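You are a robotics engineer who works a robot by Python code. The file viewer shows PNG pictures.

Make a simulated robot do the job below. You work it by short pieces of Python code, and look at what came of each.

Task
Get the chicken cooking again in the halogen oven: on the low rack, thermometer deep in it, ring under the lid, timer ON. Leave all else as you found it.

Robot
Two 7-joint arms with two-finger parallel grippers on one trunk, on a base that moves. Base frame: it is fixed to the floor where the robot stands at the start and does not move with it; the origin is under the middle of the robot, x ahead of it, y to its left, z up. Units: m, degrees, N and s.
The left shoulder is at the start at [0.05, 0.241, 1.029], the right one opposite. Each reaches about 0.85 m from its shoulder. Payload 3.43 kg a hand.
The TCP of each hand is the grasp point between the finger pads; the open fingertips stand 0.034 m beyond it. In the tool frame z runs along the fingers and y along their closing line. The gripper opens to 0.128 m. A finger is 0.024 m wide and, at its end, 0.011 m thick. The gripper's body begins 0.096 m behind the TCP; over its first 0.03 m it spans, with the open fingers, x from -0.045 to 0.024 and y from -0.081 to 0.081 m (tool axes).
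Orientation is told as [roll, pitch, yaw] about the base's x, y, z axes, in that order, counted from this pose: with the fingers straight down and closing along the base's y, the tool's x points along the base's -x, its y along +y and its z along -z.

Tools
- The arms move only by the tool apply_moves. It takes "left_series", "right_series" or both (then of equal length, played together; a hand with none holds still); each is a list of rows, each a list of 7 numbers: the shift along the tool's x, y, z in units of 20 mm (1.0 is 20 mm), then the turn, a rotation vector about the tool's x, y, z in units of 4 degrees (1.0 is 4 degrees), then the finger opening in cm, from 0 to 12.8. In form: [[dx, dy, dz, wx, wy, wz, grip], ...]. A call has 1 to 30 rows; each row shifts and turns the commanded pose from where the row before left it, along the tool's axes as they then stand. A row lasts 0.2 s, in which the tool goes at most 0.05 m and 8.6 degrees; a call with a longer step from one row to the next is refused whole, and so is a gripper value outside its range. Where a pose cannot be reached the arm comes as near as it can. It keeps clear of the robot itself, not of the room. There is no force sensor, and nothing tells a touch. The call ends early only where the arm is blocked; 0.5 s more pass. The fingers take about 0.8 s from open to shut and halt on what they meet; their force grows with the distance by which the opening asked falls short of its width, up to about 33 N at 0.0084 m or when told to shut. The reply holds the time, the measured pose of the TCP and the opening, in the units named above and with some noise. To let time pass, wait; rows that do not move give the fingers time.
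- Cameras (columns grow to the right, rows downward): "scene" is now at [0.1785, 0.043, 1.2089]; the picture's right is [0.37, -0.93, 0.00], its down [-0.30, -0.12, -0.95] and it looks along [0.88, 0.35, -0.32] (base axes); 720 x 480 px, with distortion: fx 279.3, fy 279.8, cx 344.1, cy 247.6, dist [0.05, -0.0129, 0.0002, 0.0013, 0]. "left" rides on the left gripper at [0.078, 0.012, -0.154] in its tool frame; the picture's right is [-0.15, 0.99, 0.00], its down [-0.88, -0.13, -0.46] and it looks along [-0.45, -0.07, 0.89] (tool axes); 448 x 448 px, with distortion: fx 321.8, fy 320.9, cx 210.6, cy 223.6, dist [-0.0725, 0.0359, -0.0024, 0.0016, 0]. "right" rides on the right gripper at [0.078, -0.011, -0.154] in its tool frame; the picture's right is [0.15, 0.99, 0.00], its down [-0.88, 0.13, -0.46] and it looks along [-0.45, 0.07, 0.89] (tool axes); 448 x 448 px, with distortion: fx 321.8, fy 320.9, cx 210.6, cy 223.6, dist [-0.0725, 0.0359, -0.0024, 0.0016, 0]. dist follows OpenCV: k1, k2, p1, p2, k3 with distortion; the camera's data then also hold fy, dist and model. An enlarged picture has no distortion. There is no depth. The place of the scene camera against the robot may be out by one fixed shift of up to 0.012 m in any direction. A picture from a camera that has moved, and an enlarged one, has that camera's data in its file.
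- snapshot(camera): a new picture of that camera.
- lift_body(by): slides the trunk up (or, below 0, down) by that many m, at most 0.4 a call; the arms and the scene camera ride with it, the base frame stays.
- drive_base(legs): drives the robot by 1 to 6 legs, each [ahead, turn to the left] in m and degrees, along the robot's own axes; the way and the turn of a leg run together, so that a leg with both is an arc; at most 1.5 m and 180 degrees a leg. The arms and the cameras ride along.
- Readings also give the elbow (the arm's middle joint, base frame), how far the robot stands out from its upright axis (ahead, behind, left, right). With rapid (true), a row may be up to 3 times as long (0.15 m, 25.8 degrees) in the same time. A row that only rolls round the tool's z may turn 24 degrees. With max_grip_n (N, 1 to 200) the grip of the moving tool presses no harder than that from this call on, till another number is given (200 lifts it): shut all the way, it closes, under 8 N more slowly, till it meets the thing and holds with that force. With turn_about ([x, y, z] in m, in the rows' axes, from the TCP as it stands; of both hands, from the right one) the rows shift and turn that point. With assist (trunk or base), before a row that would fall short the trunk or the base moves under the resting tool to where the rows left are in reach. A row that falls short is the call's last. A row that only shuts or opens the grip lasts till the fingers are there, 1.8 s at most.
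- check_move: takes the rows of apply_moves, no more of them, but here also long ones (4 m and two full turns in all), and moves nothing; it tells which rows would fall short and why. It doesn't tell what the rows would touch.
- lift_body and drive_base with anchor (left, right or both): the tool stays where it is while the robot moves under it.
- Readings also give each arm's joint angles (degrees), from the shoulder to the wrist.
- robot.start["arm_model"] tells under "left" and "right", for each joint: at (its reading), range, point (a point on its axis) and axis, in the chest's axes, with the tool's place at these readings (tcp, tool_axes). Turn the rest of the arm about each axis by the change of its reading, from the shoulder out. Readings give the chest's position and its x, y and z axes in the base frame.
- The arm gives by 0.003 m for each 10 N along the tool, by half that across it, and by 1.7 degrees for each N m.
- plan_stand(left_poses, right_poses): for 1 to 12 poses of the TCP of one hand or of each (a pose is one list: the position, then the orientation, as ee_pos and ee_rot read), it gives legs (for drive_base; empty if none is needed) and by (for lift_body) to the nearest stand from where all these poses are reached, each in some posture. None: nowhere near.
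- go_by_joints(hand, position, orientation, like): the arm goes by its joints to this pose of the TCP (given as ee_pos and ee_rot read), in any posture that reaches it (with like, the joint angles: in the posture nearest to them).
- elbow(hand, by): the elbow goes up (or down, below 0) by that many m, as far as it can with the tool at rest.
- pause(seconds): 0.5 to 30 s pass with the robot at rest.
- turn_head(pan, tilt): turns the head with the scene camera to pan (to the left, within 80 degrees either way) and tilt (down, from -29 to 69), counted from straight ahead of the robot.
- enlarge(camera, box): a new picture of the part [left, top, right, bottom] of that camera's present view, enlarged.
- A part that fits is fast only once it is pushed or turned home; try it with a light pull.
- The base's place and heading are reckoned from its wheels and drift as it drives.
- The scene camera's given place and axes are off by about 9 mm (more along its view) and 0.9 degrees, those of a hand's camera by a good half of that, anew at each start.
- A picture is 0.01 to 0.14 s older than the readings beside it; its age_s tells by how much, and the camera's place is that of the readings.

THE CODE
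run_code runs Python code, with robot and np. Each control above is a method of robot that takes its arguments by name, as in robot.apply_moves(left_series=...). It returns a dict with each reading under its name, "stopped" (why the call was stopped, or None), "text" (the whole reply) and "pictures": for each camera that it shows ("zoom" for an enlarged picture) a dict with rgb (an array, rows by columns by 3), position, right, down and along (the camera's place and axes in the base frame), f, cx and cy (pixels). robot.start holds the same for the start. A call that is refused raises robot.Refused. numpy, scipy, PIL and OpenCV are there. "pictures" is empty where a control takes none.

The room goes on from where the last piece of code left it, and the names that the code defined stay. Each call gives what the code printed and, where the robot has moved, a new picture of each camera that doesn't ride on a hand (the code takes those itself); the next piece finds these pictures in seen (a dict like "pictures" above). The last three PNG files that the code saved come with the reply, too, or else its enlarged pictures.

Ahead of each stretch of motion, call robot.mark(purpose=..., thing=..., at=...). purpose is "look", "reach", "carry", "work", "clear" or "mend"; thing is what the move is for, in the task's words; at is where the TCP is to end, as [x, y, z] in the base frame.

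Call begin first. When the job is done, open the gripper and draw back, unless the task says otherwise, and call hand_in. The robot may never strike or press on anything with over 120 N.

Request:
begin()

```text
The code runs in /workdir/runs/start0.
time_s: 0.0
left_ee_pos: [0.395, 0.3146, 1.1385]
left_ee_rot: [0.1, 0.0, 0.2]
left_grip_width: 0.1281
left_joint angles: [-19.9, 139.2, 48.3, 79.7, -45.2, 110.9, -151.9]
left_elbow: [0.1475, 0.434, 1.2527]
right_ee_pos: [0.3045, -0.0027, 1.0811]
right_ee_rot: [0.0, 0.0, 0.0]
right_grip_width: 0.1281
right_joint angles: [117.7, 8.7, -64.7, 92.0, -58.4, 115.2, -83.1]
right_elbow: [0.323, -0.2726, 1.1798]
trunk travel left (down, up): [-0.2, 0.201]
robot x, y, heading: [0.0004, 0.0015, -0.1]
stands out: [0.441, 0.28, 0.505, 0.332]
chest position: [-0.0007, -0.0002, 1.0279]
chest axes: [[1.0, 0.0, 0.0], [0.0, 1.0, 0.0], [0.0, 0.0, 1.0]]
head pan, tilt: [21.6, 18.9]
at 0 s; pictures: scene
```

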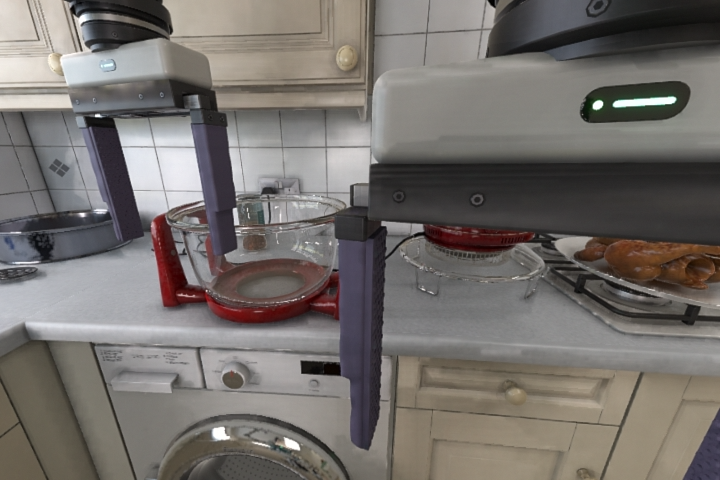

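```python
from PIL import Image
import json
print(robot.start.keys())
for k,v in robot.start.items():
    if k not in('pictures','text'): print(k,v)
def save(p,n):
    Image.fromarray(p['rgb']).save(n)
for c in ['left','right']:
    r=robot.snapshot(camera=c)
    p=r['pictures'][c]
    print({k:v for k,v in p.items() if k!='rgb'})
    save(p,c+'.png')
```

```text
dict_keys(['stopped', 'text', 'time_s', 'left_ee_pos', 'left_ee_rot', 'left_grip_width', 'left_joint angles', 'left_elbow', 'right_ee_pos', 'right_ee_rot', 'right_grip_width', 'right_joint angles', 'right_elbow', 'trunk travel left (down, up)', 'robot x, y, heading', 'stands out', 'chest position', 'chest axes', 'head pan, tilt', 'pictures', 'arm_model'])
stopped None
time_s 0.0
left_ee_pos [0.395, 0.3146, 1.1385]
left_ee_rot [0.1, 0.0, 0.2]
left_grip_width 0.1281
left_joint angles [-19.9, 139.2, 48.3, 79.7, -45.2, 110.9, -151.9]
left_elbow [0.1475, 0.434, 1.2527]
right_ee_pos [0.3045, -0.0027, 1.0811]
right_ee_rot [0.0, 0.0, 0.0]
right_grip_width 0.1281
right_joint angles [117.7, 8.7, -64.7, 92.0, -58.4, 115.2, -83.1]
right_elbow [0.323, -0.2726, 1.1798]
trunk travel left (down, up) [-0.2, 0.201]
robot x, y, heading [0.0004, 0.0015, -0.1]
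stands out [0.441, 0.28, 0.505, 0.332]
chest position [-0.0007, -0.0002, 1.0279]
chest axes [[1.0, 0.0, 0.0], [0.0, 1.0, 0.0], [0.0, 0.0, 1.0]]
head pan, tilt [21.6, 18.9]
arm_model {'left': {'at': [-19.87, 139.21, 48.34, 79.66, -45.16, 110.88, -151.89], 'range': [[-66.0, 170.0], [-23.0, 147.0], [-147.0, 147.0], [2.0, 144.0], [-164.0, 164.0], [-115.0, 115.0], [-172.0, 172.0]], 'point': [[0.05, 0.1768, 0.0], [0.05, 0.2412, 0.0], [0.0739, 0.3019, 0.0662], [0.1456, 0.4324, 0.2254], [0.227, 0.4051, 0.2729], [0.3951, 0.3155, 0.3457], [0.3952, 0.3155, 0.2907]], 'axis': [[0.0, -1.0, 0.0], [0.9405, 0.0, -0.3399], [-0.2574, -0.6533, -0.712], [0.555, 0.5033, -0.6623], [-0.8244, 0.4392, -0.3571], [0.4702, 0.8826, 0.0001], [-0.0007, 0.0003, 1.0]], 'slides': [False, False, False, False, False, False, False], 'tcp': [0.3953, 0.3154, 0.1097], 'tool_axes': [[-1.0, -0.0012, -0.0007], [-0.0012, 1.0, -0.0003], [0.0007, -0.0003, -1.0]]}, 'right': {'at': [117.65, 8.66, -64.72, 92.01, -58.42, 115.16, -83.1], 'range': [[-66.0, 170.0], [-23.0, 147.0], [-147.0, 147.0], [2.0, 144.0], [-164.0, 164.0], [-115.0, 115.0], [-172.0, 172.0]], 'point': [[0.05, -0.1767, 0.0], [0.05, -0.2411, 0.0], [0.1314, -0.2552, 0.0427], [0.3199, -0.27, 0.1511], [0.327, -0.1861, 0.2014], [0.3049, -0.0028, 0.2881], [0.3049, -0.0028, 0.2331]], 'axis': [[0.0, -1.0, 0.0], [0.4641, 0.0, -0.8858], [0.8757, -0.1506, 0.4588], [-0.4766, -0.4222, 0.7711], [-0.1082, 0.8986, 0.4251], [-0.9928, -0.1196, 0.0], [0.0, -0.0001, -1.0]], 'slides': [False, False, False, False, False, False, False], 'tcp': [0.3049, -0.0028, 0.0521], 'tool_axes': [[-1.0, 0.0005, 0.0], [0.0005, 1.0, -0.0001], [0.0, -0.0001, -1.0]]}}
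{'position': array([0.3187, 0.3267, 1.292 ]), 'right': array([ 0.1451,  0.9894, -0.0017]), 'down': array([ 0.8804, -0.1283,  0.4567]), 'along': array([ 0.4516, -0.0678, -0.8897]), 'f': 321.8, 'cx': 210.6, 'cy': 223.6, 'fy': 320.9, 'dist': array([-0.0725,  0.0359, -0.0024,  0.0016,  0.    ]), 'model': 'radial', 'age_s': 0.019}
{'position': array([ 0.2266, -0.0138,  1.2338]), 'right': array([-1.463e-01,  9.892e-01, -6.000e-04]), 'down': array([0.8812, 0.1306, 0.4543]), 'along': array([ 0.4495,  0.0659, -0.8908]), 'f': 321.8, 'cx': 210.6, 'cy': 223.6, 'fy': 320.9, 'dist': array([-0.0725,  0.0359, -0.0024,  0.0016,  0.    ]), 'model': 'radial', 'age_s': 0.014}
at 0 s; pictures: left.png, right.png
```

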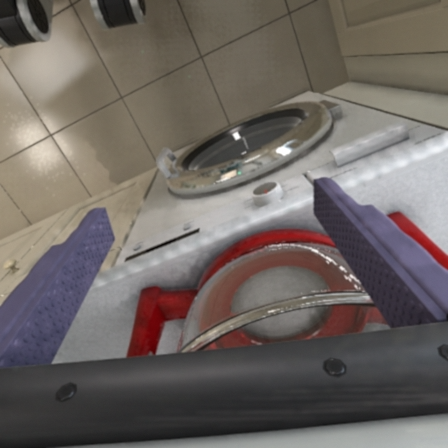

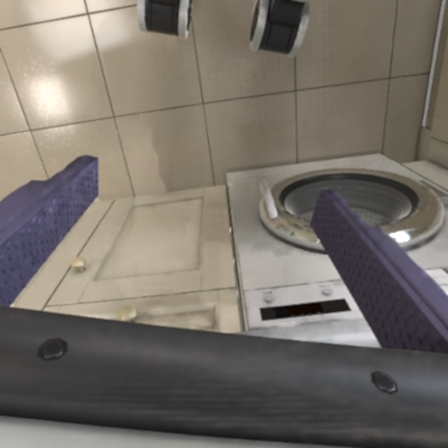

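```python
import cv2
from scipy.spatial.transform import Rotation as Rot
S0=robot.start['pictures']['scene']
robot.mark(purpose='look',thing='counter with the halogen oven and its parts',at=[0.395,0.3146,1.1385])
r=robot.turn_head(pan=55,tilt=20)
print(r['text'])
S1=r['pictures']['scene']; save(S1,'a.png')
r=robot.turn_head(pan=-35,tilt=20)
S2=r['pictures']['scene']; save(S2,'b.png')
print({k:v for k,v in S2.items() if k!='rgb'})
```

```text
time_s: 1.4
left_ee_pos: [0.395, 0.3146, 1.1385]
left_ee_rot: [0.1, 0.0, 0.2]
left_grip_width: 0.1281
left_joint angles: [-19.9, 139.2, 48.3, 79.7, -45.2, 110.9, -151.9]
left_elbow: [0.1475, 0.434, 1.2527]
right_ee_pos: [0.3045, -0.0027, 1.0812]
right_ee_rot: [0.0, 0.0, 0.0]
right_grip_width: 0.1281
right_joint angles: [117.7, 8.7, -64.7, 92.0, -58.4, 115.2, -83.1]
right_elbow: [0.323, -0.2726, 1.1798]
trunk travel left (down, up): [-0.2, 0.201]
robot x, y, heading: [0.0004, 0.0015, -0.1]
stands out: [0.441, 0.28, 0.505, 0.332]
chest position: [-0.0007, -0.0002, 1.0278]
chest axes: [[1.0, 0.0, 0.0], [0.0, 1.0, 0.0], [0.0, 0.0, 1.0]]
head pan, tilt: [54.9, 20.0]
Traceback (most recent call last):
  File "code2", line 8, in <module>
    S1=r['pictures']['scene']; save(S1,'a.png')
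       ~~~~~~~~~~~~~^^^^^^^^^
KeyError: 'scene'
at 1 s; pictures: scene
```

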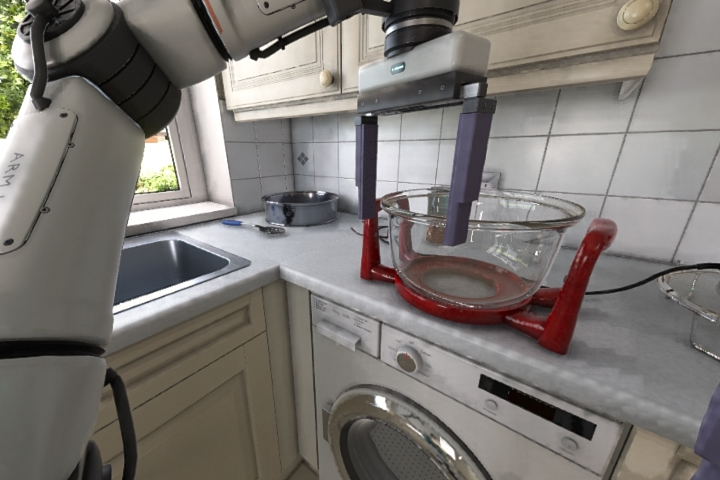

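```python
S1=seen['scene']
def info(p): print({k:(np.round(v,4).tolist() if isinstance(v,np.ndarray) else v) for k,v in p.items() if k!='rgb'})
info(S1)
def zoom(cam,box,name):
    r=robot.enlarge(camera=cam,box=box); p=r['pictures']['zoom']; save(p,name); return p
Z1=zoom('scene',[200,160,380,280],'z1.png'); info(Z1); print(Z1['rgb'].shape)
Z2=zoom('scene',[340,160,640,360],'z2.png')
```

```text
{'position': [0.1369, 0.0953, 1.2068], 'right': [0.8184, -0.5747, 0.0], 'down': [-0.1962, -0.2794, -0.9399], 'along': [0.5402, 0.7692, -0.3414], 'f': 279.3, 'cx': 344.1, 'cy': 247.6, 'fy': 279.8, 'dist': [0.05, -0.0129, 0.0002, 0.0013, 0.0], 'model': 'radial', 'age_s': 0.029}
{'position': [0.1369, 0.0953, 1.2068], 'right': [0.8184, -0.5747, 0.0], 'down': [-0.1962, -0.2794, -0.9399], 'along': [0.5402, 0.7692, -0.3414], 'f': 1127.2, 'cx': 575.4, 'cy': 351.4, 'age_s': 0.029}
(482, 720, 3)
at 1 s; pictures: z1.png, z2.png
```

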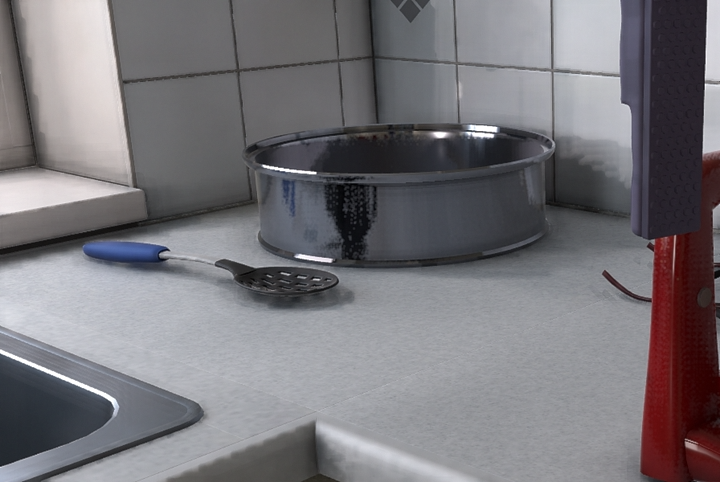

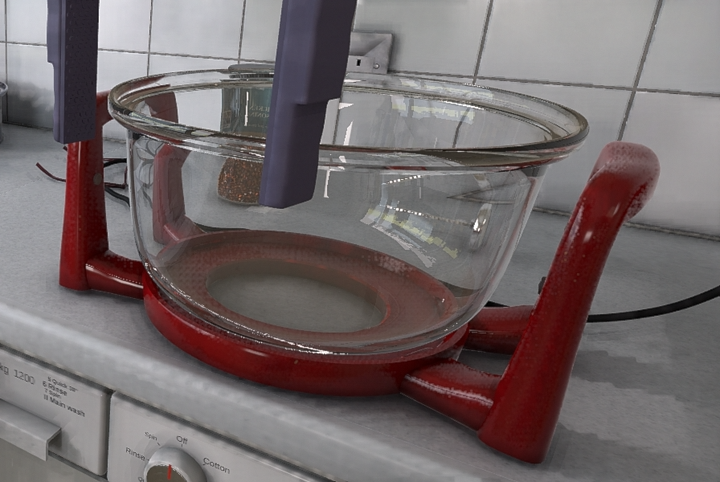

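```python
r=robot.turn_head(pan=-35,tilt=20)
```

```text
at 3 s; pictures: scene
```

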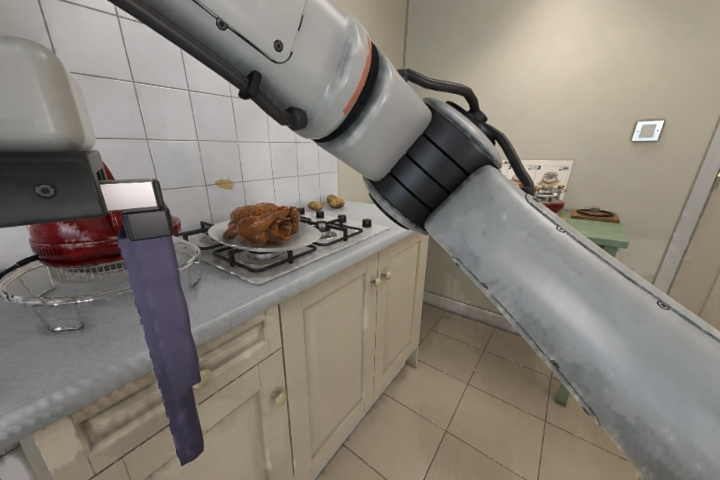

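```python
S2=seen['scene']; info(S2)
Z3=zoom('scene',[170,160,390,300],'z1.png')
Z4=zoom('scene',[490,140,650,260],'z2.png')
Z5=zoom('scene',[0,160,220,340],'z3.png')
```

```text
{'position': [0.1655, -0.0666, 1.2068], 'right': [-0.5722, -0.8201, 0.0], 'down': [-0.2799, 0.1953, -0.94], 'along': [0.7709, -0.5378, -0.3413], 'f': 279.3, 'cx': 344.1, 'cy': 247.6, 'fy': 279.8, 'dist': [0.05, -0.0129, 0.0002, 0.0013, 0.0], 'model': 'radial', 'age_s': 0.019}
at 3 s; pictures: z1.png, z2.png, z3.png
```

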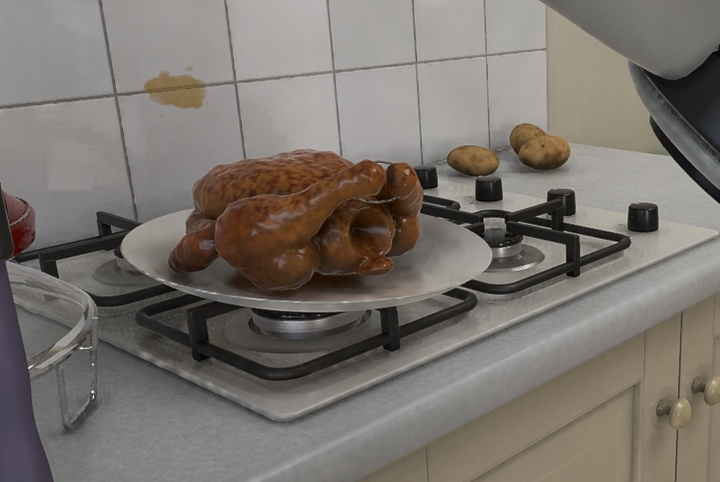

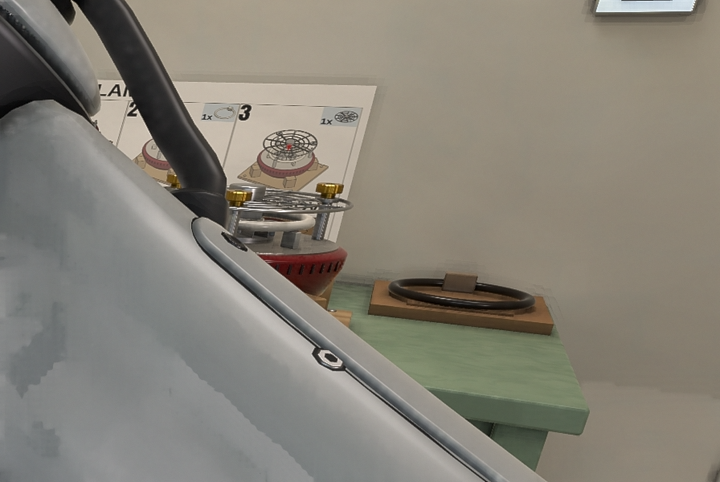

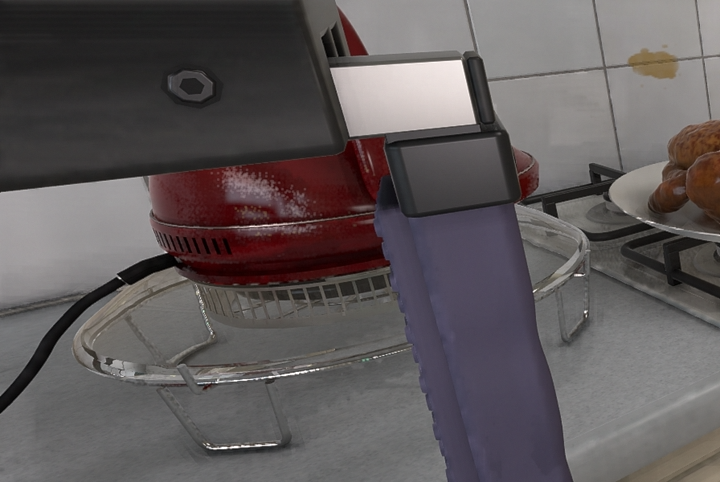

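```python
def ray(p,u,v):
    fx=p['f']; fy=p.get('fy',fx)
    if 'dist' in p and p['dist'] is not None:
        K=np.array([[fx,0,p['cx']],[0,fy,p['cy']],[0,0,1.]])
        xy=cv2.undistortPointsIter(np.array([[[u,v]]],float),K,np.array(p['dist'],float),None,None,(3,50,1e-9))[0,0]
    else: xy=np.array([(u-p['cx'])/fx,(v-p['cy'])/fy])
    d=xy[0]*np.array(p['right'])+xy[1]*np.array(p['down'])+np.array(p['along'])
    return np.array(p['position'],float),d/np.linalg.norm(d)
def onz(p,u,v,z):
    o,d=ray(p,u,v); return o+d*(z-o[2])/d[2]
def tri(*obs):
    A=np.zeros((3,3));b=np.zeros(3);rs=[]
    for p,u,v in obs:
        o,d=ray(p,u,v);M=np.eye(3)-np.outer(d,d);A+=M;b+=M@o;rs.append((o,d))
    x=np.linalg.solve(A,b)
    return x,[round(float(np.linalg.norm(np.cross(x-o,d))),4) for o,d in rs]
def proj(p,X):
    X=np.atleast_2d(np.array(X,float))-np.array(p['position'])
    c=np.stack([X@np.array(p['right']),X@np.array(p['down']),X@np.array(p['along'])],1)
    x=c[:,0]/c[:,2];y=c[:,1]/c[:,2]
    if 'dist' in p and p['dist'] is not None:
        k1,k2,p1,p2,k3=p['dist'];r2=x*x+y*y;f=1+k1*r2+k2*r2**2+k3*r2**3
        x,y=x*f+2*p1*x*y+p2*(r2+2*x*x),y*f+p1*(r2+2*y*y)+2*p2*x*y
    return np.stack([p['f']*x+p['cx'],p.get('fy',p['f'])*y+p['cy']],1)
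np.set_printoptions(precision=4,suppress=True,linewidth=150)
L0=robot.snapshot(camera='left')['pictures']['left']
R0=robot.snapshot(camera='right')['pictures']['right']
print('wash knob',tri((S0,232,379),(S1,405,361),(L0,265,188)))
print('counter corner',tri((S0,24,323),(S1,279,265)))
print('display corner',tri((S0,301,360),(S1,480,373),(R0,348,312)))
for z in (0.88,0.9,0.92):
    print(z,[onz(S0,u,v,z) for u,v in [(24,323),(330,338),(700,360)]], onz(S2,415,227,z), onz(S2,20,410,z))
    print('  wall',onz(S1,600,252,z),onz(S1,350,214,z),onz(S2,320,203,z))
```

```text
wash knob (array([0.5023, 0.3926, 0.8035]), [0.0072, 0.0068, 0.014])
counter corner (array([0.3879, 0.7541, 0.9085]), [0.0009, 0.0009])
display corner (array([0.5924, 0.2978, 0.7963]), [0.0056, 0.0026, 0.0056])
0.88 [array([0.4069, 0.8191, 0.88  ]), array([0.5784, 0.2297, 0.88  ]), array([ 0.7588, -0.3519,  0.88  ])] [ 0.9416 -0.9778  0.88  ] [0.6394 0.1165 0.88  ]
  wall [1.2967 0.3307 0.88  ] [0.9674 1.2255 0.88  ] [ 1.6401 -0.9161  0.88  ]
0.9 [array([0.393 , 0.7719, 0.9   ]), array([0.5541, 0.2183, 0.9   ]), array([ 0.7235, -0.3279,  0.9   ])] [ 0.8941 -0.922   0.9   ] [0.6104 0.1053 0.9   ]
  wall [1.2258 0.3163 0.9   ] [0.9166 1.1563 0.9   ] [ 1.5498 -0.8641  0.9   ]
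0.92 [array([0.3791, 0.7248, 0.92  ]), array([0.5297, 0.207 , 0.92  ]), array([ 0.6882, -0.3039,  0.92  ])] [ 0.8466 -0.8663  0.92  ] [0.5814 0.0941 0.92  ]
  wall [1.1548 0.3019 0.92  ] [0.8658 1.0871 0.92  ] [ 1.4596 -0.8121  0.92  ]
at 3 s; pictures: none, as the robot has not moved
```

```python
from scipy.spatial.transform import Slerp
RD=np.diag([-1.,1,-1])
def R_of(rpy): return Rot.from_euler('xyz',rpy,degrees=True).as_matrix()@RD
def rpy_of(R): return Rot.from_matrix(R@RD).as_euler('xyz',degrees=True)
ST={}
def upd(r):
    for k,v in r.items():
        if k not in('pictures','text'): ST[k]=v
    return r
def state(): return upd(robot.snapshot(camera='scene'))
def pose(h): return np.array(ST[h+'_ee_pos'],float),R_of(ST[h+'_ee_rot'])
GR={'left':12.8,'right':12.8}
def show():
    for k in ['time_s','stopped','left_ee_pos','left_ee_rot','left_grip_width','left_joint angles','left_elbow','right_ee_pos','right_ee_rot','right_grip_width','right_joint angles','right_elbow','trunk travel left (down, up)','robot x, y, heading','stands out']:
        print(k,ST.get(k))
def samples(h,wps,v=0.04,w=7.0,n=None,start=None,ease=True,rad=0.03):
    # wps: list of (pos,R or None,grip or None); returns poses along a smoothed path
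    p,R=start if start is not None else pose(h); g=GR[h]
    P=[p];Rs=[R];G=[g]
    for wp in wps:
        P.append(np.array(wp[0],float) if wp[0] is not None else P[-1]); Rs.append(wp[1] if len(wp)>1 and wp[1] is not None else Rs[-1]); G.append(wp[2] if len(wp)>2 and wp[2] is not None else G[-1])
    T=[0]
    for i in range(1,len(P)):
        vv=wps[i-1][3] if len(wps[i-1])>3 else v
        a=np.degrees(Rot.from_matrix(Rs[i-1].T@Rs[i]).magnitude())
        T.append(T[-1]+max(np.linalg.norm(P[i]-P[i-1])/vv,a/w,1e-3))
    T=np.array(T);tot=T[-1]
    N=n or int(np.ceil(tot+(1.5 if ease else 0)))
    k=np.ones(N)
    if ease and N>=4: k[0]=0.5;k[-1]=0.35;k[-2]=0.75
    s=np.minimum(np.cumsum(k)/k.sum()*tot,tot)
    sl=Slerp(T,Rot.from_matrix(np.array(Rs)));P=np.array(P)
    out=[]
    for t in s:
        out.append((np.array([np.interp(t,T,P[:,j]) for j in range(3)]),sl(t).as_matrix(),float(np.interp(t,T,G))))
    return (p,R),out
def rows_of(start,out):
    p,R=start;rows=[]
    for q,Q,g in out:
        d=R.T@(q-p)/0.02; wv=np.degrees(Rot.from_matrix(R.T@Q).as_rotvec())/4
        rows.append([*map(float,d),*map(float,wv),float(np.clip(g,0,12.8))]);p,R=q,Q
    return rows
def plan(h,wps,**kw):
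    return rows_of(*samples(h,wps,**kw))
def pad(rows,n,g): return rows+[[0,0,0,0,0,0,rows[-1][6] if rows else g]]*(n-len(rows))
def run(left=None,right=None,**kw):
    n=max(len(left or []),len(right or []))
    if left is not None: left=pad(left,n,GR['left'])
    if right is not None: right=pad(right,n,GR['right'])
    for i in range(0,n,30):
        a={}
        if left is not None: a['left_series']=left[i:i+30]
        if right is not None: a['right_series']=right[i:i+30]
        r=upd(robot.apply_moves(**a,**kw))
        if left is not None: GR['left']=a['left_series'][-1][6]
        if right is not None: GR['right']=a['right_series'][-1][6]
        if r['stopped']: print('STOPPED',r['stopped']); print(r['text']); break
    return r
def chk(left=None,right=None):
    a={}
    n=max(len(left or []),len(right or []))
    if left is not None:a['left_series']=pad(left,n,GR['left'])[:30]
    if right is not None:a['right_series']=pad(right,n,GR['right'])[:30]
    r=robot.check_move(**a); print(r['text']); return r
state()
rr=plan('right',[([0.30,-0.33,0.93],R_of([0,0,0]))])
ll=plan('left',[([0.30,0.33,1.0],R_of([0,0,0]))])
r=chk(ll,rr)
```

```text
Traceback (most recent call last):
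  File "code7", line 67, in <module>
    rr=plan('right',[([0.30,-0.33,0.93],R_of([0,0,0]))])
  File "code7", line 45, in plan
    return rows_of(*samples(h,wps,**kw))
                    ~~~~~~~^^^^^^^^^^^^
  File "code7", line 19, in samples
    p,R=start if start is not None else pose(h); g=GR[h]
                                        ~~~~^^^
  File "code7", line 12, in pose
    def pose(h): return np.array(ST[h+'_ee_pos'],float),R_of(ST[h+'_ee_rot'])
                                 ~~^^^^^^^^^^^^^
KeyError: 'right_ee_pos'
at 3 s; pictures: none, as the robot has not moved
```

```python
print(robot.snapshot(camera='scene').keys()); print(r.keys())
upd(r)
rr=plan('right',[([0.30,-0.33,0.93],R_of([0,0,0]))])
ll=plan('left',[([0.30,0.33,1.0],R_of([0,0,0]))])
r2=chk(ll,rr); print(r2.keys())
```

```text
dict_keys(['stopped', 'text', 'taken', 'pictures'])
dict_keys(['stopped', 'text', 'time_s', 'left_ee_pos', 'left_ee_rot', 'left_grip_width', 'left_joint angles', 'left_elbow', 'right_ee_pos', 'right_ee_rot', 'right_grip_width', 'right_joint angles', 'right_elbow', 'trunk travel left (down, up)', 'robot x, y, heading', 'stands out', 'chest position', 'chest axes', 'head pan, tilt', 'pictures'])
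every row is in reach
dict_keys(['stopped', 'text', 'every row is in reach', 'pictures'])
at 3 s; pictures: scene
```

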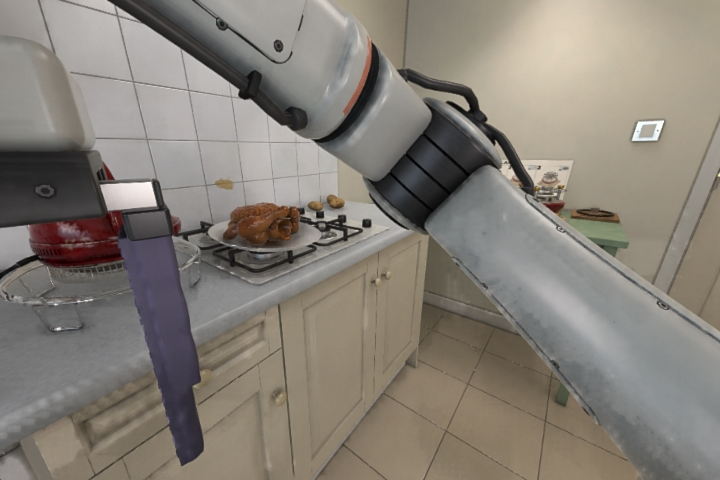

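```python
robot.mark(purpose='look',thing='low rack and thermometer on the counter',at=[0.36,-0.32,1.1])
rr=plan('right',[([0.36,-0.32,0.90],R_of([0,-25,0]))])
ll=plan('left',[([0.36,0.32,0.92],R_of([0,-25,0]))],n=len(rr))
chk(ll,rr)
run(ll,rr)
upd(robot.lift_body(by=0.19))
upd(robot.turn_head(pan=17,tilt=30))
show()
```

```text
every row is in reach
time_s 10.9
stopped None
left_ee_pos [0.36, 0.3194, 1.1104]
left_ee_rot [-0.4, -24.8, 0.2]
left_grip_width 0.1281
left_joint angles [-9.3, 96.7, 33.8, 139.4, -86.7, 85.3, -126.8]
left_elbow [0.072, 0.5493, 1.2623]
right_ee_pos [0.3602, -0.3224, 1.0902]
right_ee_rot [0.0, -24.8, -0.2]
right_grip_width 0.1281
right_joint angles [109.0, 87.6, -86.8, 140.8, -92.2, 88.6, -126.6]
right_elbow [0.0786, -0.5484, 1.2308]
trunk travel left (down, up) [-0.39, 0.011]
robot x, y, heading [0.0004, 0.0015, -0.1]
stands out [0.386, 0.28, 0.613, 0.612]
at 11 s; pictures: scene
```

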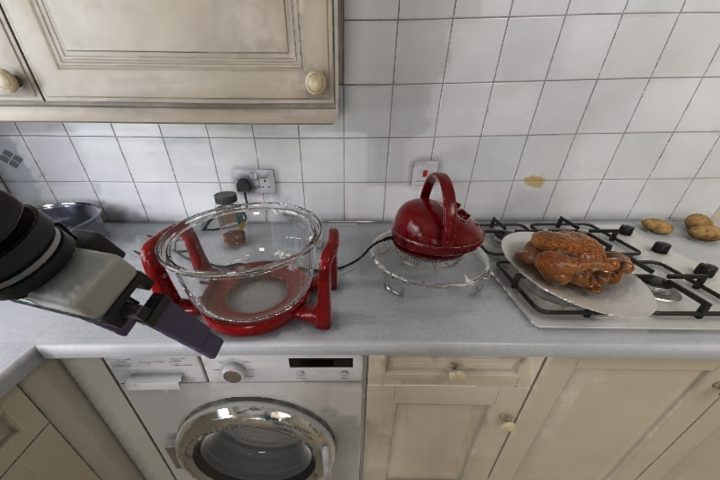

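```python
S3=seen['scene']; info(S3)
Z6=zoom('scene',[120,150,360,350],'z1.png')
Z7=zoom('scene',[350,150,530,310],'z2.png')
Z8=zoom('scene',[480,200,720,340],'z3.png')
```

```text
{'position': [0.1771, 0.0327, 1.3762], 'right': [0.2922, -0.9564, 0.0], 'down': [-0.4771, -0.1457, -0.8667], 'along': [0.8289, 0.2532, -0.4988], 'f': 279.3, 'cx': 344.1, 'cy': 247.6, 'fy': 279.8, 'dist': [0.05, -0.0129, 0.0002, 0.0013, 0.0], 'model': 'radial', 'age_s': 0.033}
at 11 s; pictures: z1.png, z2.png, z3.png
```

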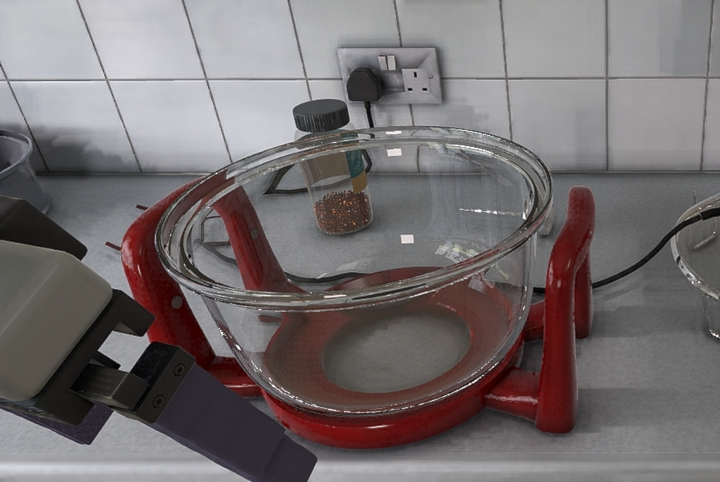

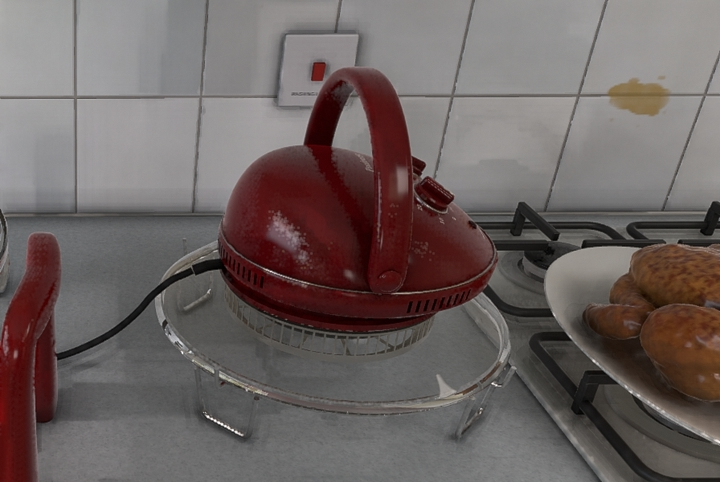

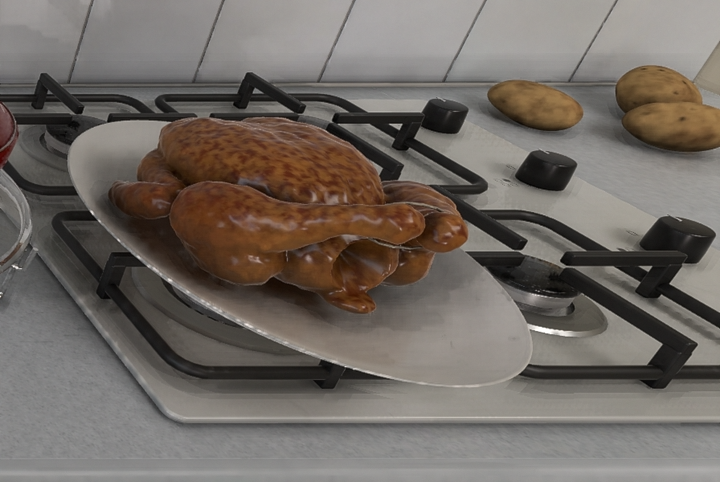

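```python
upd(robot.turn_head(pan=62,tilt=25))
```

```text
at 12 s; pictures: scene
```

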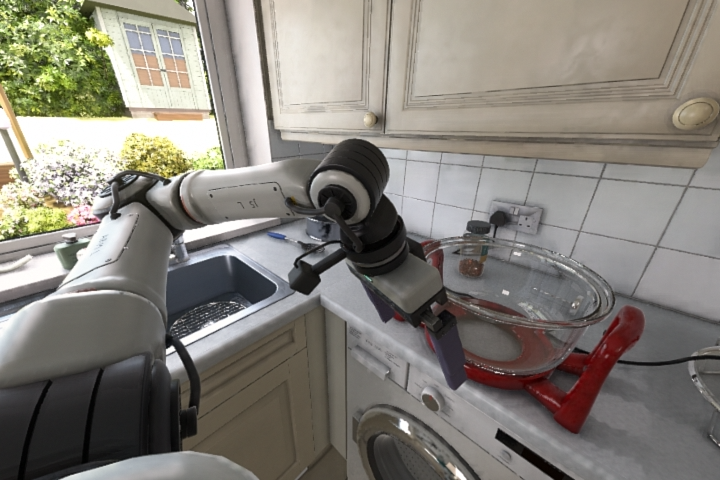

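```python
S4=seen['scene']; info(S4)
Z9=zoom('scene',[150,230,310,350],'z1.png')
Z10=zoom('scene',[0,210,180,350],'z2.png')
Z11=zoom('scene',[440,190,560,290],'z3.png')
```

```text
{'position': [0.1239, 0.1012, 1.386], 'right': [0.8827, -0.4699, 0.0], 'down': [-0.1984, -0.3727, -0.9065], 'along': [0.426, 0.8002, -0.4222], 'f': 279.3, 'cx': 344.1, 'cy': 247.6, 'fy': 279.8, 'dist': [0.05, -0.0129, 0.0002, 0.0013, 0.0], 'model': 'radial', 'age_s': 0.024}
at 12 s; pictures: z1.png, z2.png, z3.png
```

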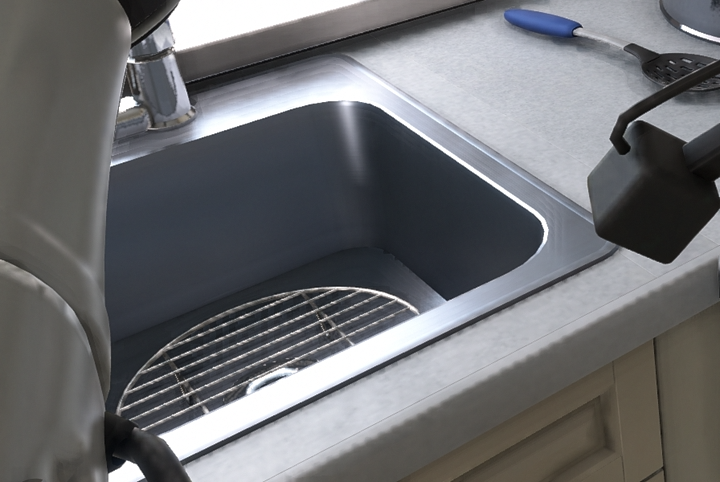

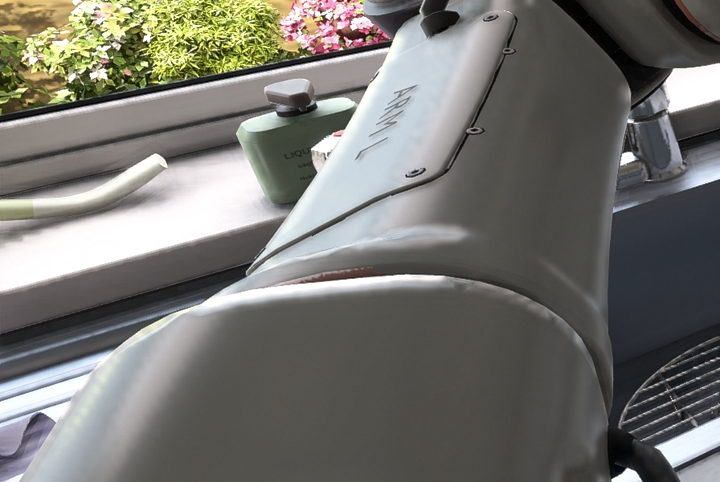

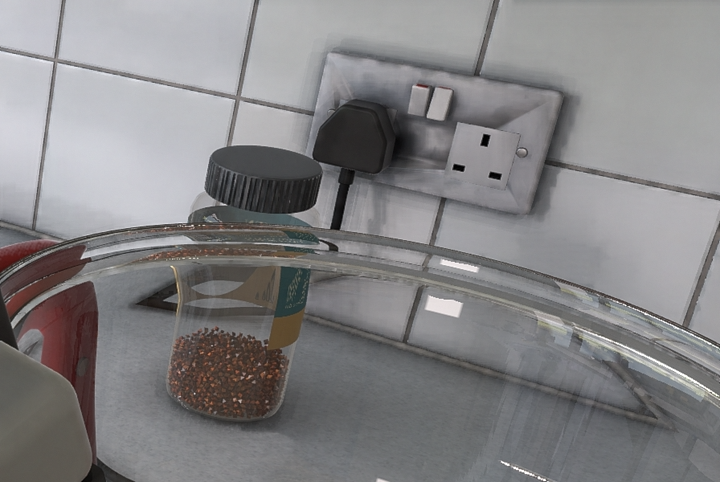

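```python
print('corner',tri((S0,24,323),(S1,279,265),(S3,36,345),(S4,320,291)))
print('wash knob',tri((S0,232,379),(S1,405,361),(S3,232,375),(S4,429,401)))
print('blue handle',tri((Z1,84,248),(Z9,505,15)))
print('oven right foot',tri((Z2,512,460),(Z6,556,432),(S4,567,429)))
print('drawer knob',tri((S0,516,395),(S3,457,375)))
print('potato',tri((Z3,473,161),(Z8,535,105)))
print('hob corner',tri((Z3,280,418),(Z8,170,419)))
for z in (0.9,):
    a=onz(S3,60,345,z);b=onz(S3,700,346,z);print(a,b,np.degrees(np.arctan2(*(a-b)[[1,0]]))-90)
TH=np.radians(17.0)
def NT(p):
    p=np.array(p,float);c,s=np.cos(TH),np.sin(TH)
    return np.array([c*p[0]+s*p[1],-s*p[0]+c*p[1],*p[2:]])
def XY(q):
    q=np.array(q,float);c,s=np.cos(TH),np.sin(TH)
    return np.array([c*q[0]-s*q[1],s*q[0]+c*q[1],*q[2:]])
z=0.9
print('front',NT(a),NT(b),'wall',NT(onz(S3,350,221,z)),NT(onz(S3,620,220,z)))
print('sink',[NT(onz(Z9,u,v,z)) for u,v in [(370,103),(548,235),(500,280),(250,410),(110,165)]])
print('sink counter front',NT(onz(S1,200,292,z)),NT(onz(S1,115,325,z)))
print('ring',[NT(onz(Z1,u,v,z)) for u,v in [(258,238),(400,267),(548,228)]])
print('bowl',NT(onz(Z6,395,355,z)),'lid',NT(onz(Z7,330,380,z)),'chicken',NT(onz(Z8,290,230,1.0)))
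print('rack',[NT(onz(Z9,u,v,0.76)) for u,v in [(117,410),(330,288),(420,312),(270,378)]])
print('tap',NT(onz(Z9,170,122,z)))
```

```text
corner (array([0.3951, 0.7726, 0.9006]), [0.0021, 0.0004, 0.0023, 0.0037])
wash knob (array([0.501 , 0.4   , 0.7972]), [0.0011, 0.0005, 0.0022, 0.0015])
blue handle (array([0.3637, 1.2721, 0.9195]), [0.0001, 0.0001])
oven right foot (array([0.583 , 0.201 , 0.9208]), [0.0019, 0.0032, 0.0028])
drawer knob (array([ 0.6436, -0.0894,  0.8107]), [0.0, 0.0])
potato (array([ 1.3891, -0.7482,  0.9258]), [0.0043, 0.0043])
hob corner (array([ 0.7175, -0.2235,  0.928 ]), [0.0017, 0.0017])
[0.4072 0.7227 0.9   ] [ 0.7948 -0.5434  0.9   ] 17.023167125407866
front [0.6007 0.572  0.9   ] [ 0.6012 -0.752   0.9   ] wall [ 1.2242 -0.0449  0.9   ] [ 1.2247 -1.109   0.9   ]
sink [array([0.5332, 1.0483, 0.9   ]), array([0.5266, 0.7312, 0.9   ]), array([0.469 , 0.7052, 0.9   ]), array([0.2873, 0.6939, 0.9   ]), array([0.32  , 1.0925, 0.9   ])]
sink counter front [0.4009 0.6457 0.9   ] [0.2504 0.6456 0.9   ]
ring [array([0.8989, 1.0714, 0.9   ]), array([0.9127, 0.8618, 0.9   ]), array([1.1313, 0.8484, 0.9   ])]
bowl [0.748  0.2074 0.9   ] lid [ 0.8406 -0.2646  0.9   ] chicken [ 0.7428 -0.5624  1.    ]
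rack [array([0.2525, 0.9514, 0.76  ]), array([0.4432, 0.9914, 0.76  ]), array([0.4847, 0.8986, 0.76  ]), array([0.3539, 0.9038, 0.76  ])]
tap [0.3841 1.1419 0.9   ]
at 12 s; pictures: none, as the robot has not moved
```

```python
ll=plan('left',[([0.27,0.30,0.82],R_of([0,-25,0]))])
rr=plan('right',[([0.36,-0.27,1.15],R_of([0,-25,0]))],n=len(ll))
c=chk(ll,rr)
if 'every row is in reach' in c['text']:
    robot.mark(purpose='reach',thing='low rack in the sink',at=XY([0.30,0.55,1.15]).tolist())
    run(ll,rr); show()
    upd(robot.drive_base(legs=[[0,60],[0.15,47]]))
    upd(robot.turn_head(pan=0,tilt=35))
    show()
```

```text
left hand would fall short: row 2, 3, 4, 5, 6, 7, 8, 9, 10 (row 2: joint 4 at its end (1 is at the shoulder); short by 0.017 m and 0.0 degrees; another posture of the arm reaches the last pose; with assist the robot looks for a place from which the rows are in reach)
at 12 s; pictures: scene
```

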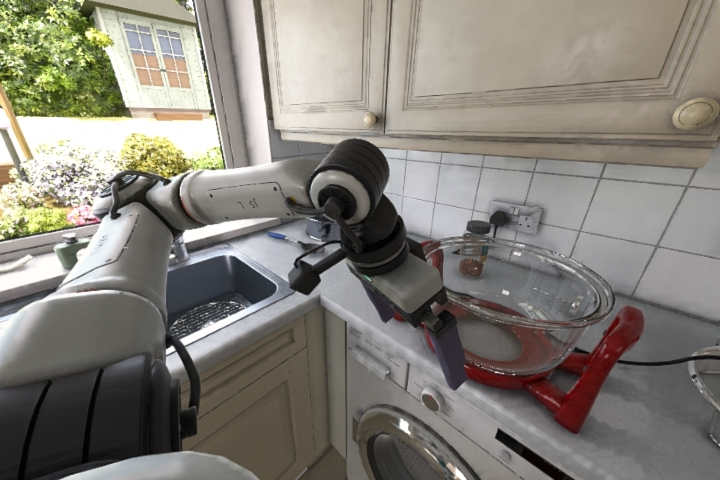

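```python
ll=plan('left',[([0.37,0.32,1.0],R_of([0,-12,0])),([0.30,0.31,0.82],R_of([0,-5,0]))])
rr=plan('right',[([0.37,-0.27,1.15],R_of([0,-25,0]))],n=len(ll))
c=chk(ll,rr)
if 'every row is in reach' in c['text']:
    robot.mark(purpose='reach',thing='low rack in the sink',at=XY([0.30,0.55,1.15]).tolist())
    run(ll,rr); show()
    upd(robot.drive_base(legs=[[0,60],[0.15,47]]))
    upd(robot.turn_head(pan=0,tilt=35))
    show()
```

```text
every row is in reach
time_s 14.9
stopped None
left_ee_pos [0.3022, 0.3117, 0.8189]
left_ee_rot [0.1, -5.4, -0.3]
left_grip_width 0.1281
left_joint angles [-63.4, 122.7, 16.5, 130.5, -124.0, 42.3, -99.5]
left_elbow [0.2102, 0.498, 1.2777]
right_ee_pos [0.3709, -0.2681, 1.1491]
right_ee_rot [-0.2, -25.2, 0.3]
right_grip_width 0.1281
right_joint angles [114.5, 71.8, -80.5, 136.3, -83.8, 96.4, -115.5]
right_elbow [0.1537, -0.5277, 1.2698]
trunk travel left (down, up) [-0.39, 0.011]
robot x, y, heading [0.0004, 0.0015, -0.1]
stands out [0.396, 0.28, 0.574, 0.59]
time_s 21.9
stopped None
left_ee_pos [-0.3712, 0.3396, 0.8192]
left_ee_rot [0.2, -5.3, 107.4]
left_grip_width 0.1281
left_joint angles [-63.4, 122.5, 16.6, 130.5, -124.0, 42.4, -99.1]
left_elbow [-0.5256, 0.1959, 1.2796]
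right_ee_pos [0.1622, 0.5776, 1.15]
right_ee_rot [-0.3, -25.2, 107.7]
right_grip_width 0.1281
right_joint angles [114.4, 71.8, -80.4, 136.2, -83.8, 96.4, -115.6]
right_elbow [0.4773, 0.4508, 1.2688]
trunk travel left (down, up) [-0.39, 0.011]
robot x, y, heading [0.0161, 0.1428, 107.2]
stands out [0.396, 0.28, 0.574, 0.591]
at 22 s; pictures: scene
```

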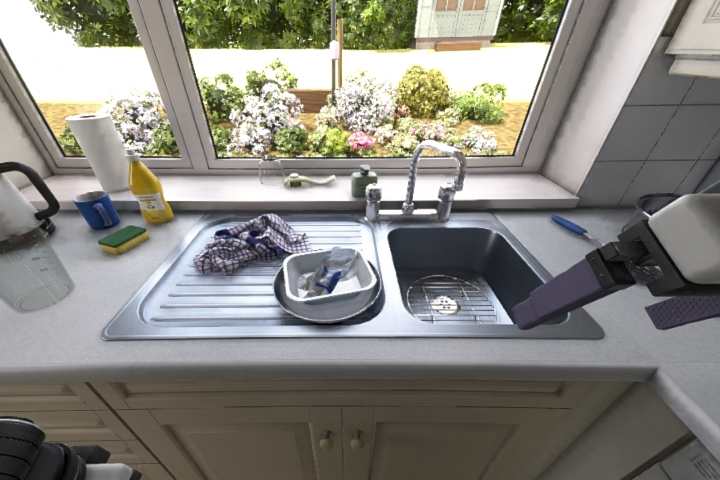

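```python
S5=seen['scene']; info(S5)
Z12=zoom('scene',[390,240,530,340],'z1.png')
Z13=zoom('scene',[180,140,400,330],'z2.png')
Z14=zoom('scene',[0,100,220,320],'z3.png')
```

```text
{'position': [-0.0371, 0.3138, 1.3672], 'right': [0.9546, 0.2979, 0.0], 'down': [0.1709, -0.5475, -0.8192], 'along': [-0.2441, 0.782, -0.5735], 'f': 279.3, 'cx': 344.1, 'cy': 247.6, 'fy': 279.8, 'dist': [0.05, -0.0129, 0.0002, 0.0013, 0.0], 'model': 'radial', 'age_s': 0.037}
at 22 s; pictures: z1.png, z2.png, z3.png
```

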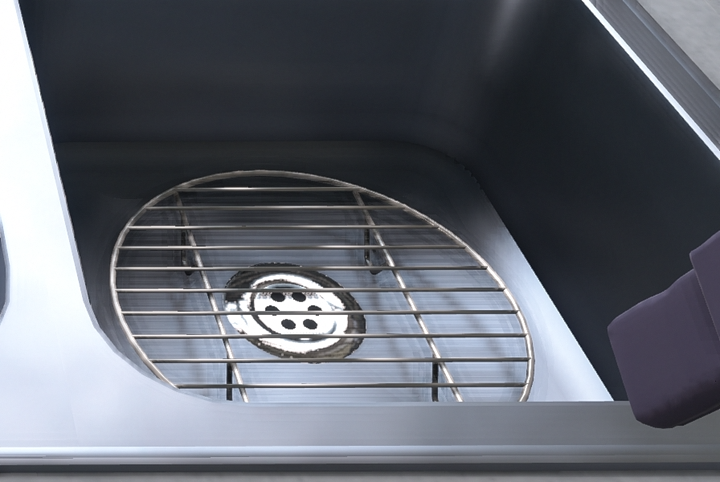

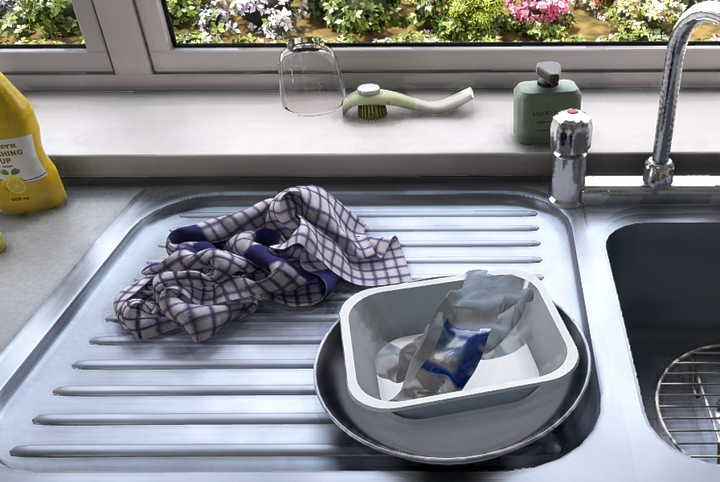

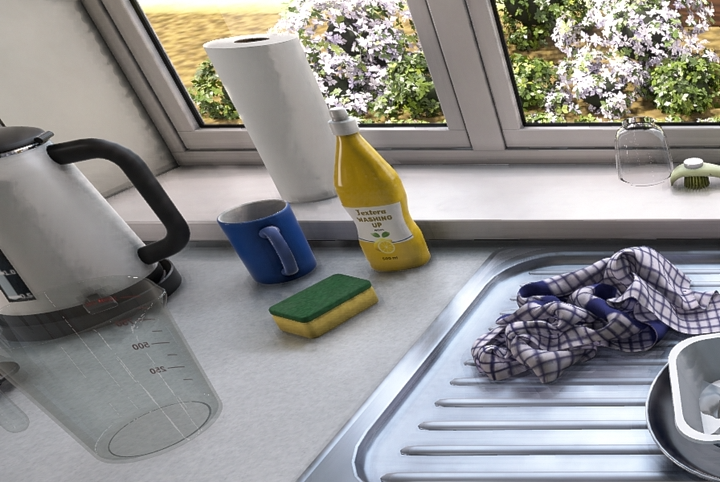

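```python
robot.mark(purpose='look',thing='thermometer',at=ST['right_ee_pos'])
upd(robot.turn_head(pan=55,tilt=30))
```

```text
at 24 s; pictures: scene
```

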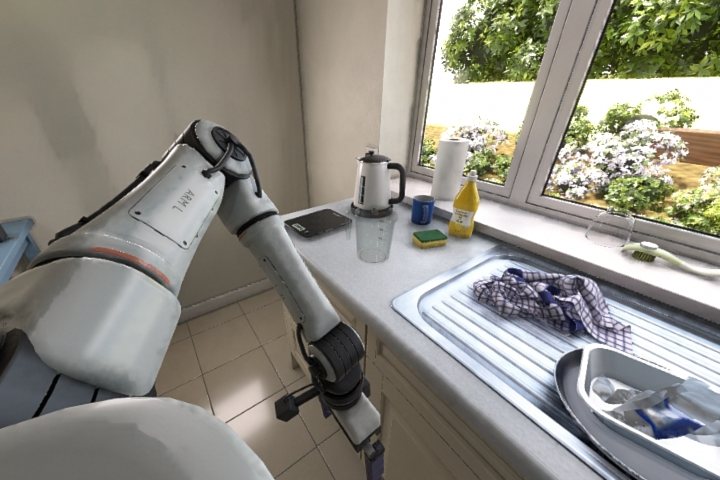

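```python
S6=seen['scene']
Z15=zoom('scene',[270,170,450,290],'z1.png')
Z16=zoom('scene',[0,190,120,310],'z2.png')
Z17=zoom('scene',[540,320,720,480],'z3.png')
```

```text
at 24 s; pictures: z1.png, z2.png, z3.png
```

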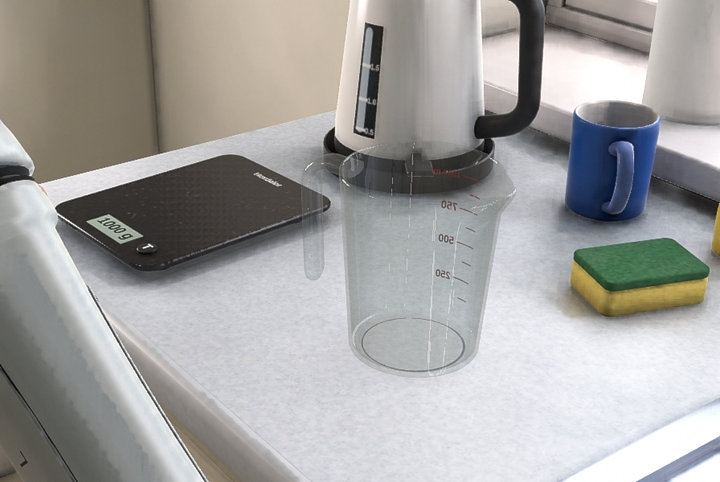

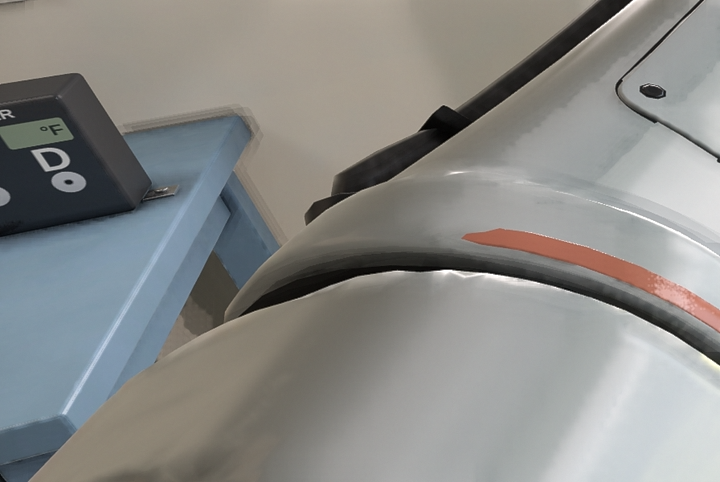

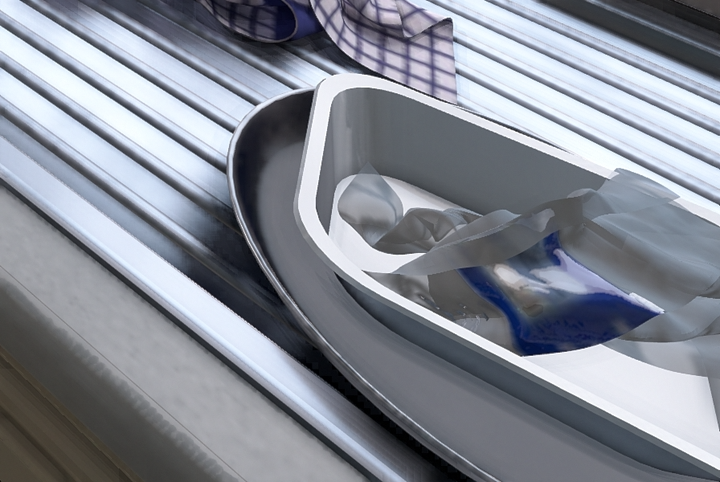

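```python
upd(robot.turn_head(pan=-68,tilt=28))
```

```text
at 26 s; pictures: scene
```

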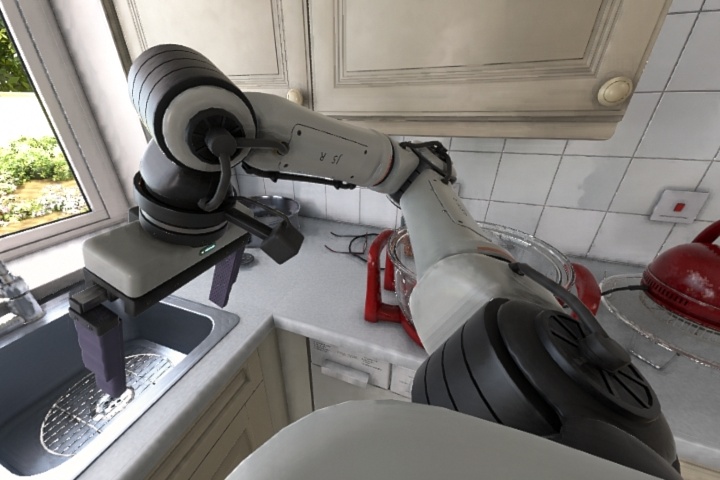

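```python
S7=seen['scene']
Z18=zoom('scene',[300,200,420,290],'z1.png')
Z19=zoom('scene',[20,330,200,470],'z2.png')
Image.fromarray(Z6['rgb'][160:280,430:610]).resize((900,600),Image.BICUBIC).save('z3.png')
print(NT(onz(Z6,460,210,0.915)),NT(onz(Z6,545,218,0.925)))
```

```text
[1.0542 0.1932 0.915 ] [1.0113 0.0655 0.925 ]
at 26 s; pictures: z1.png, z2.png, z3.png
```

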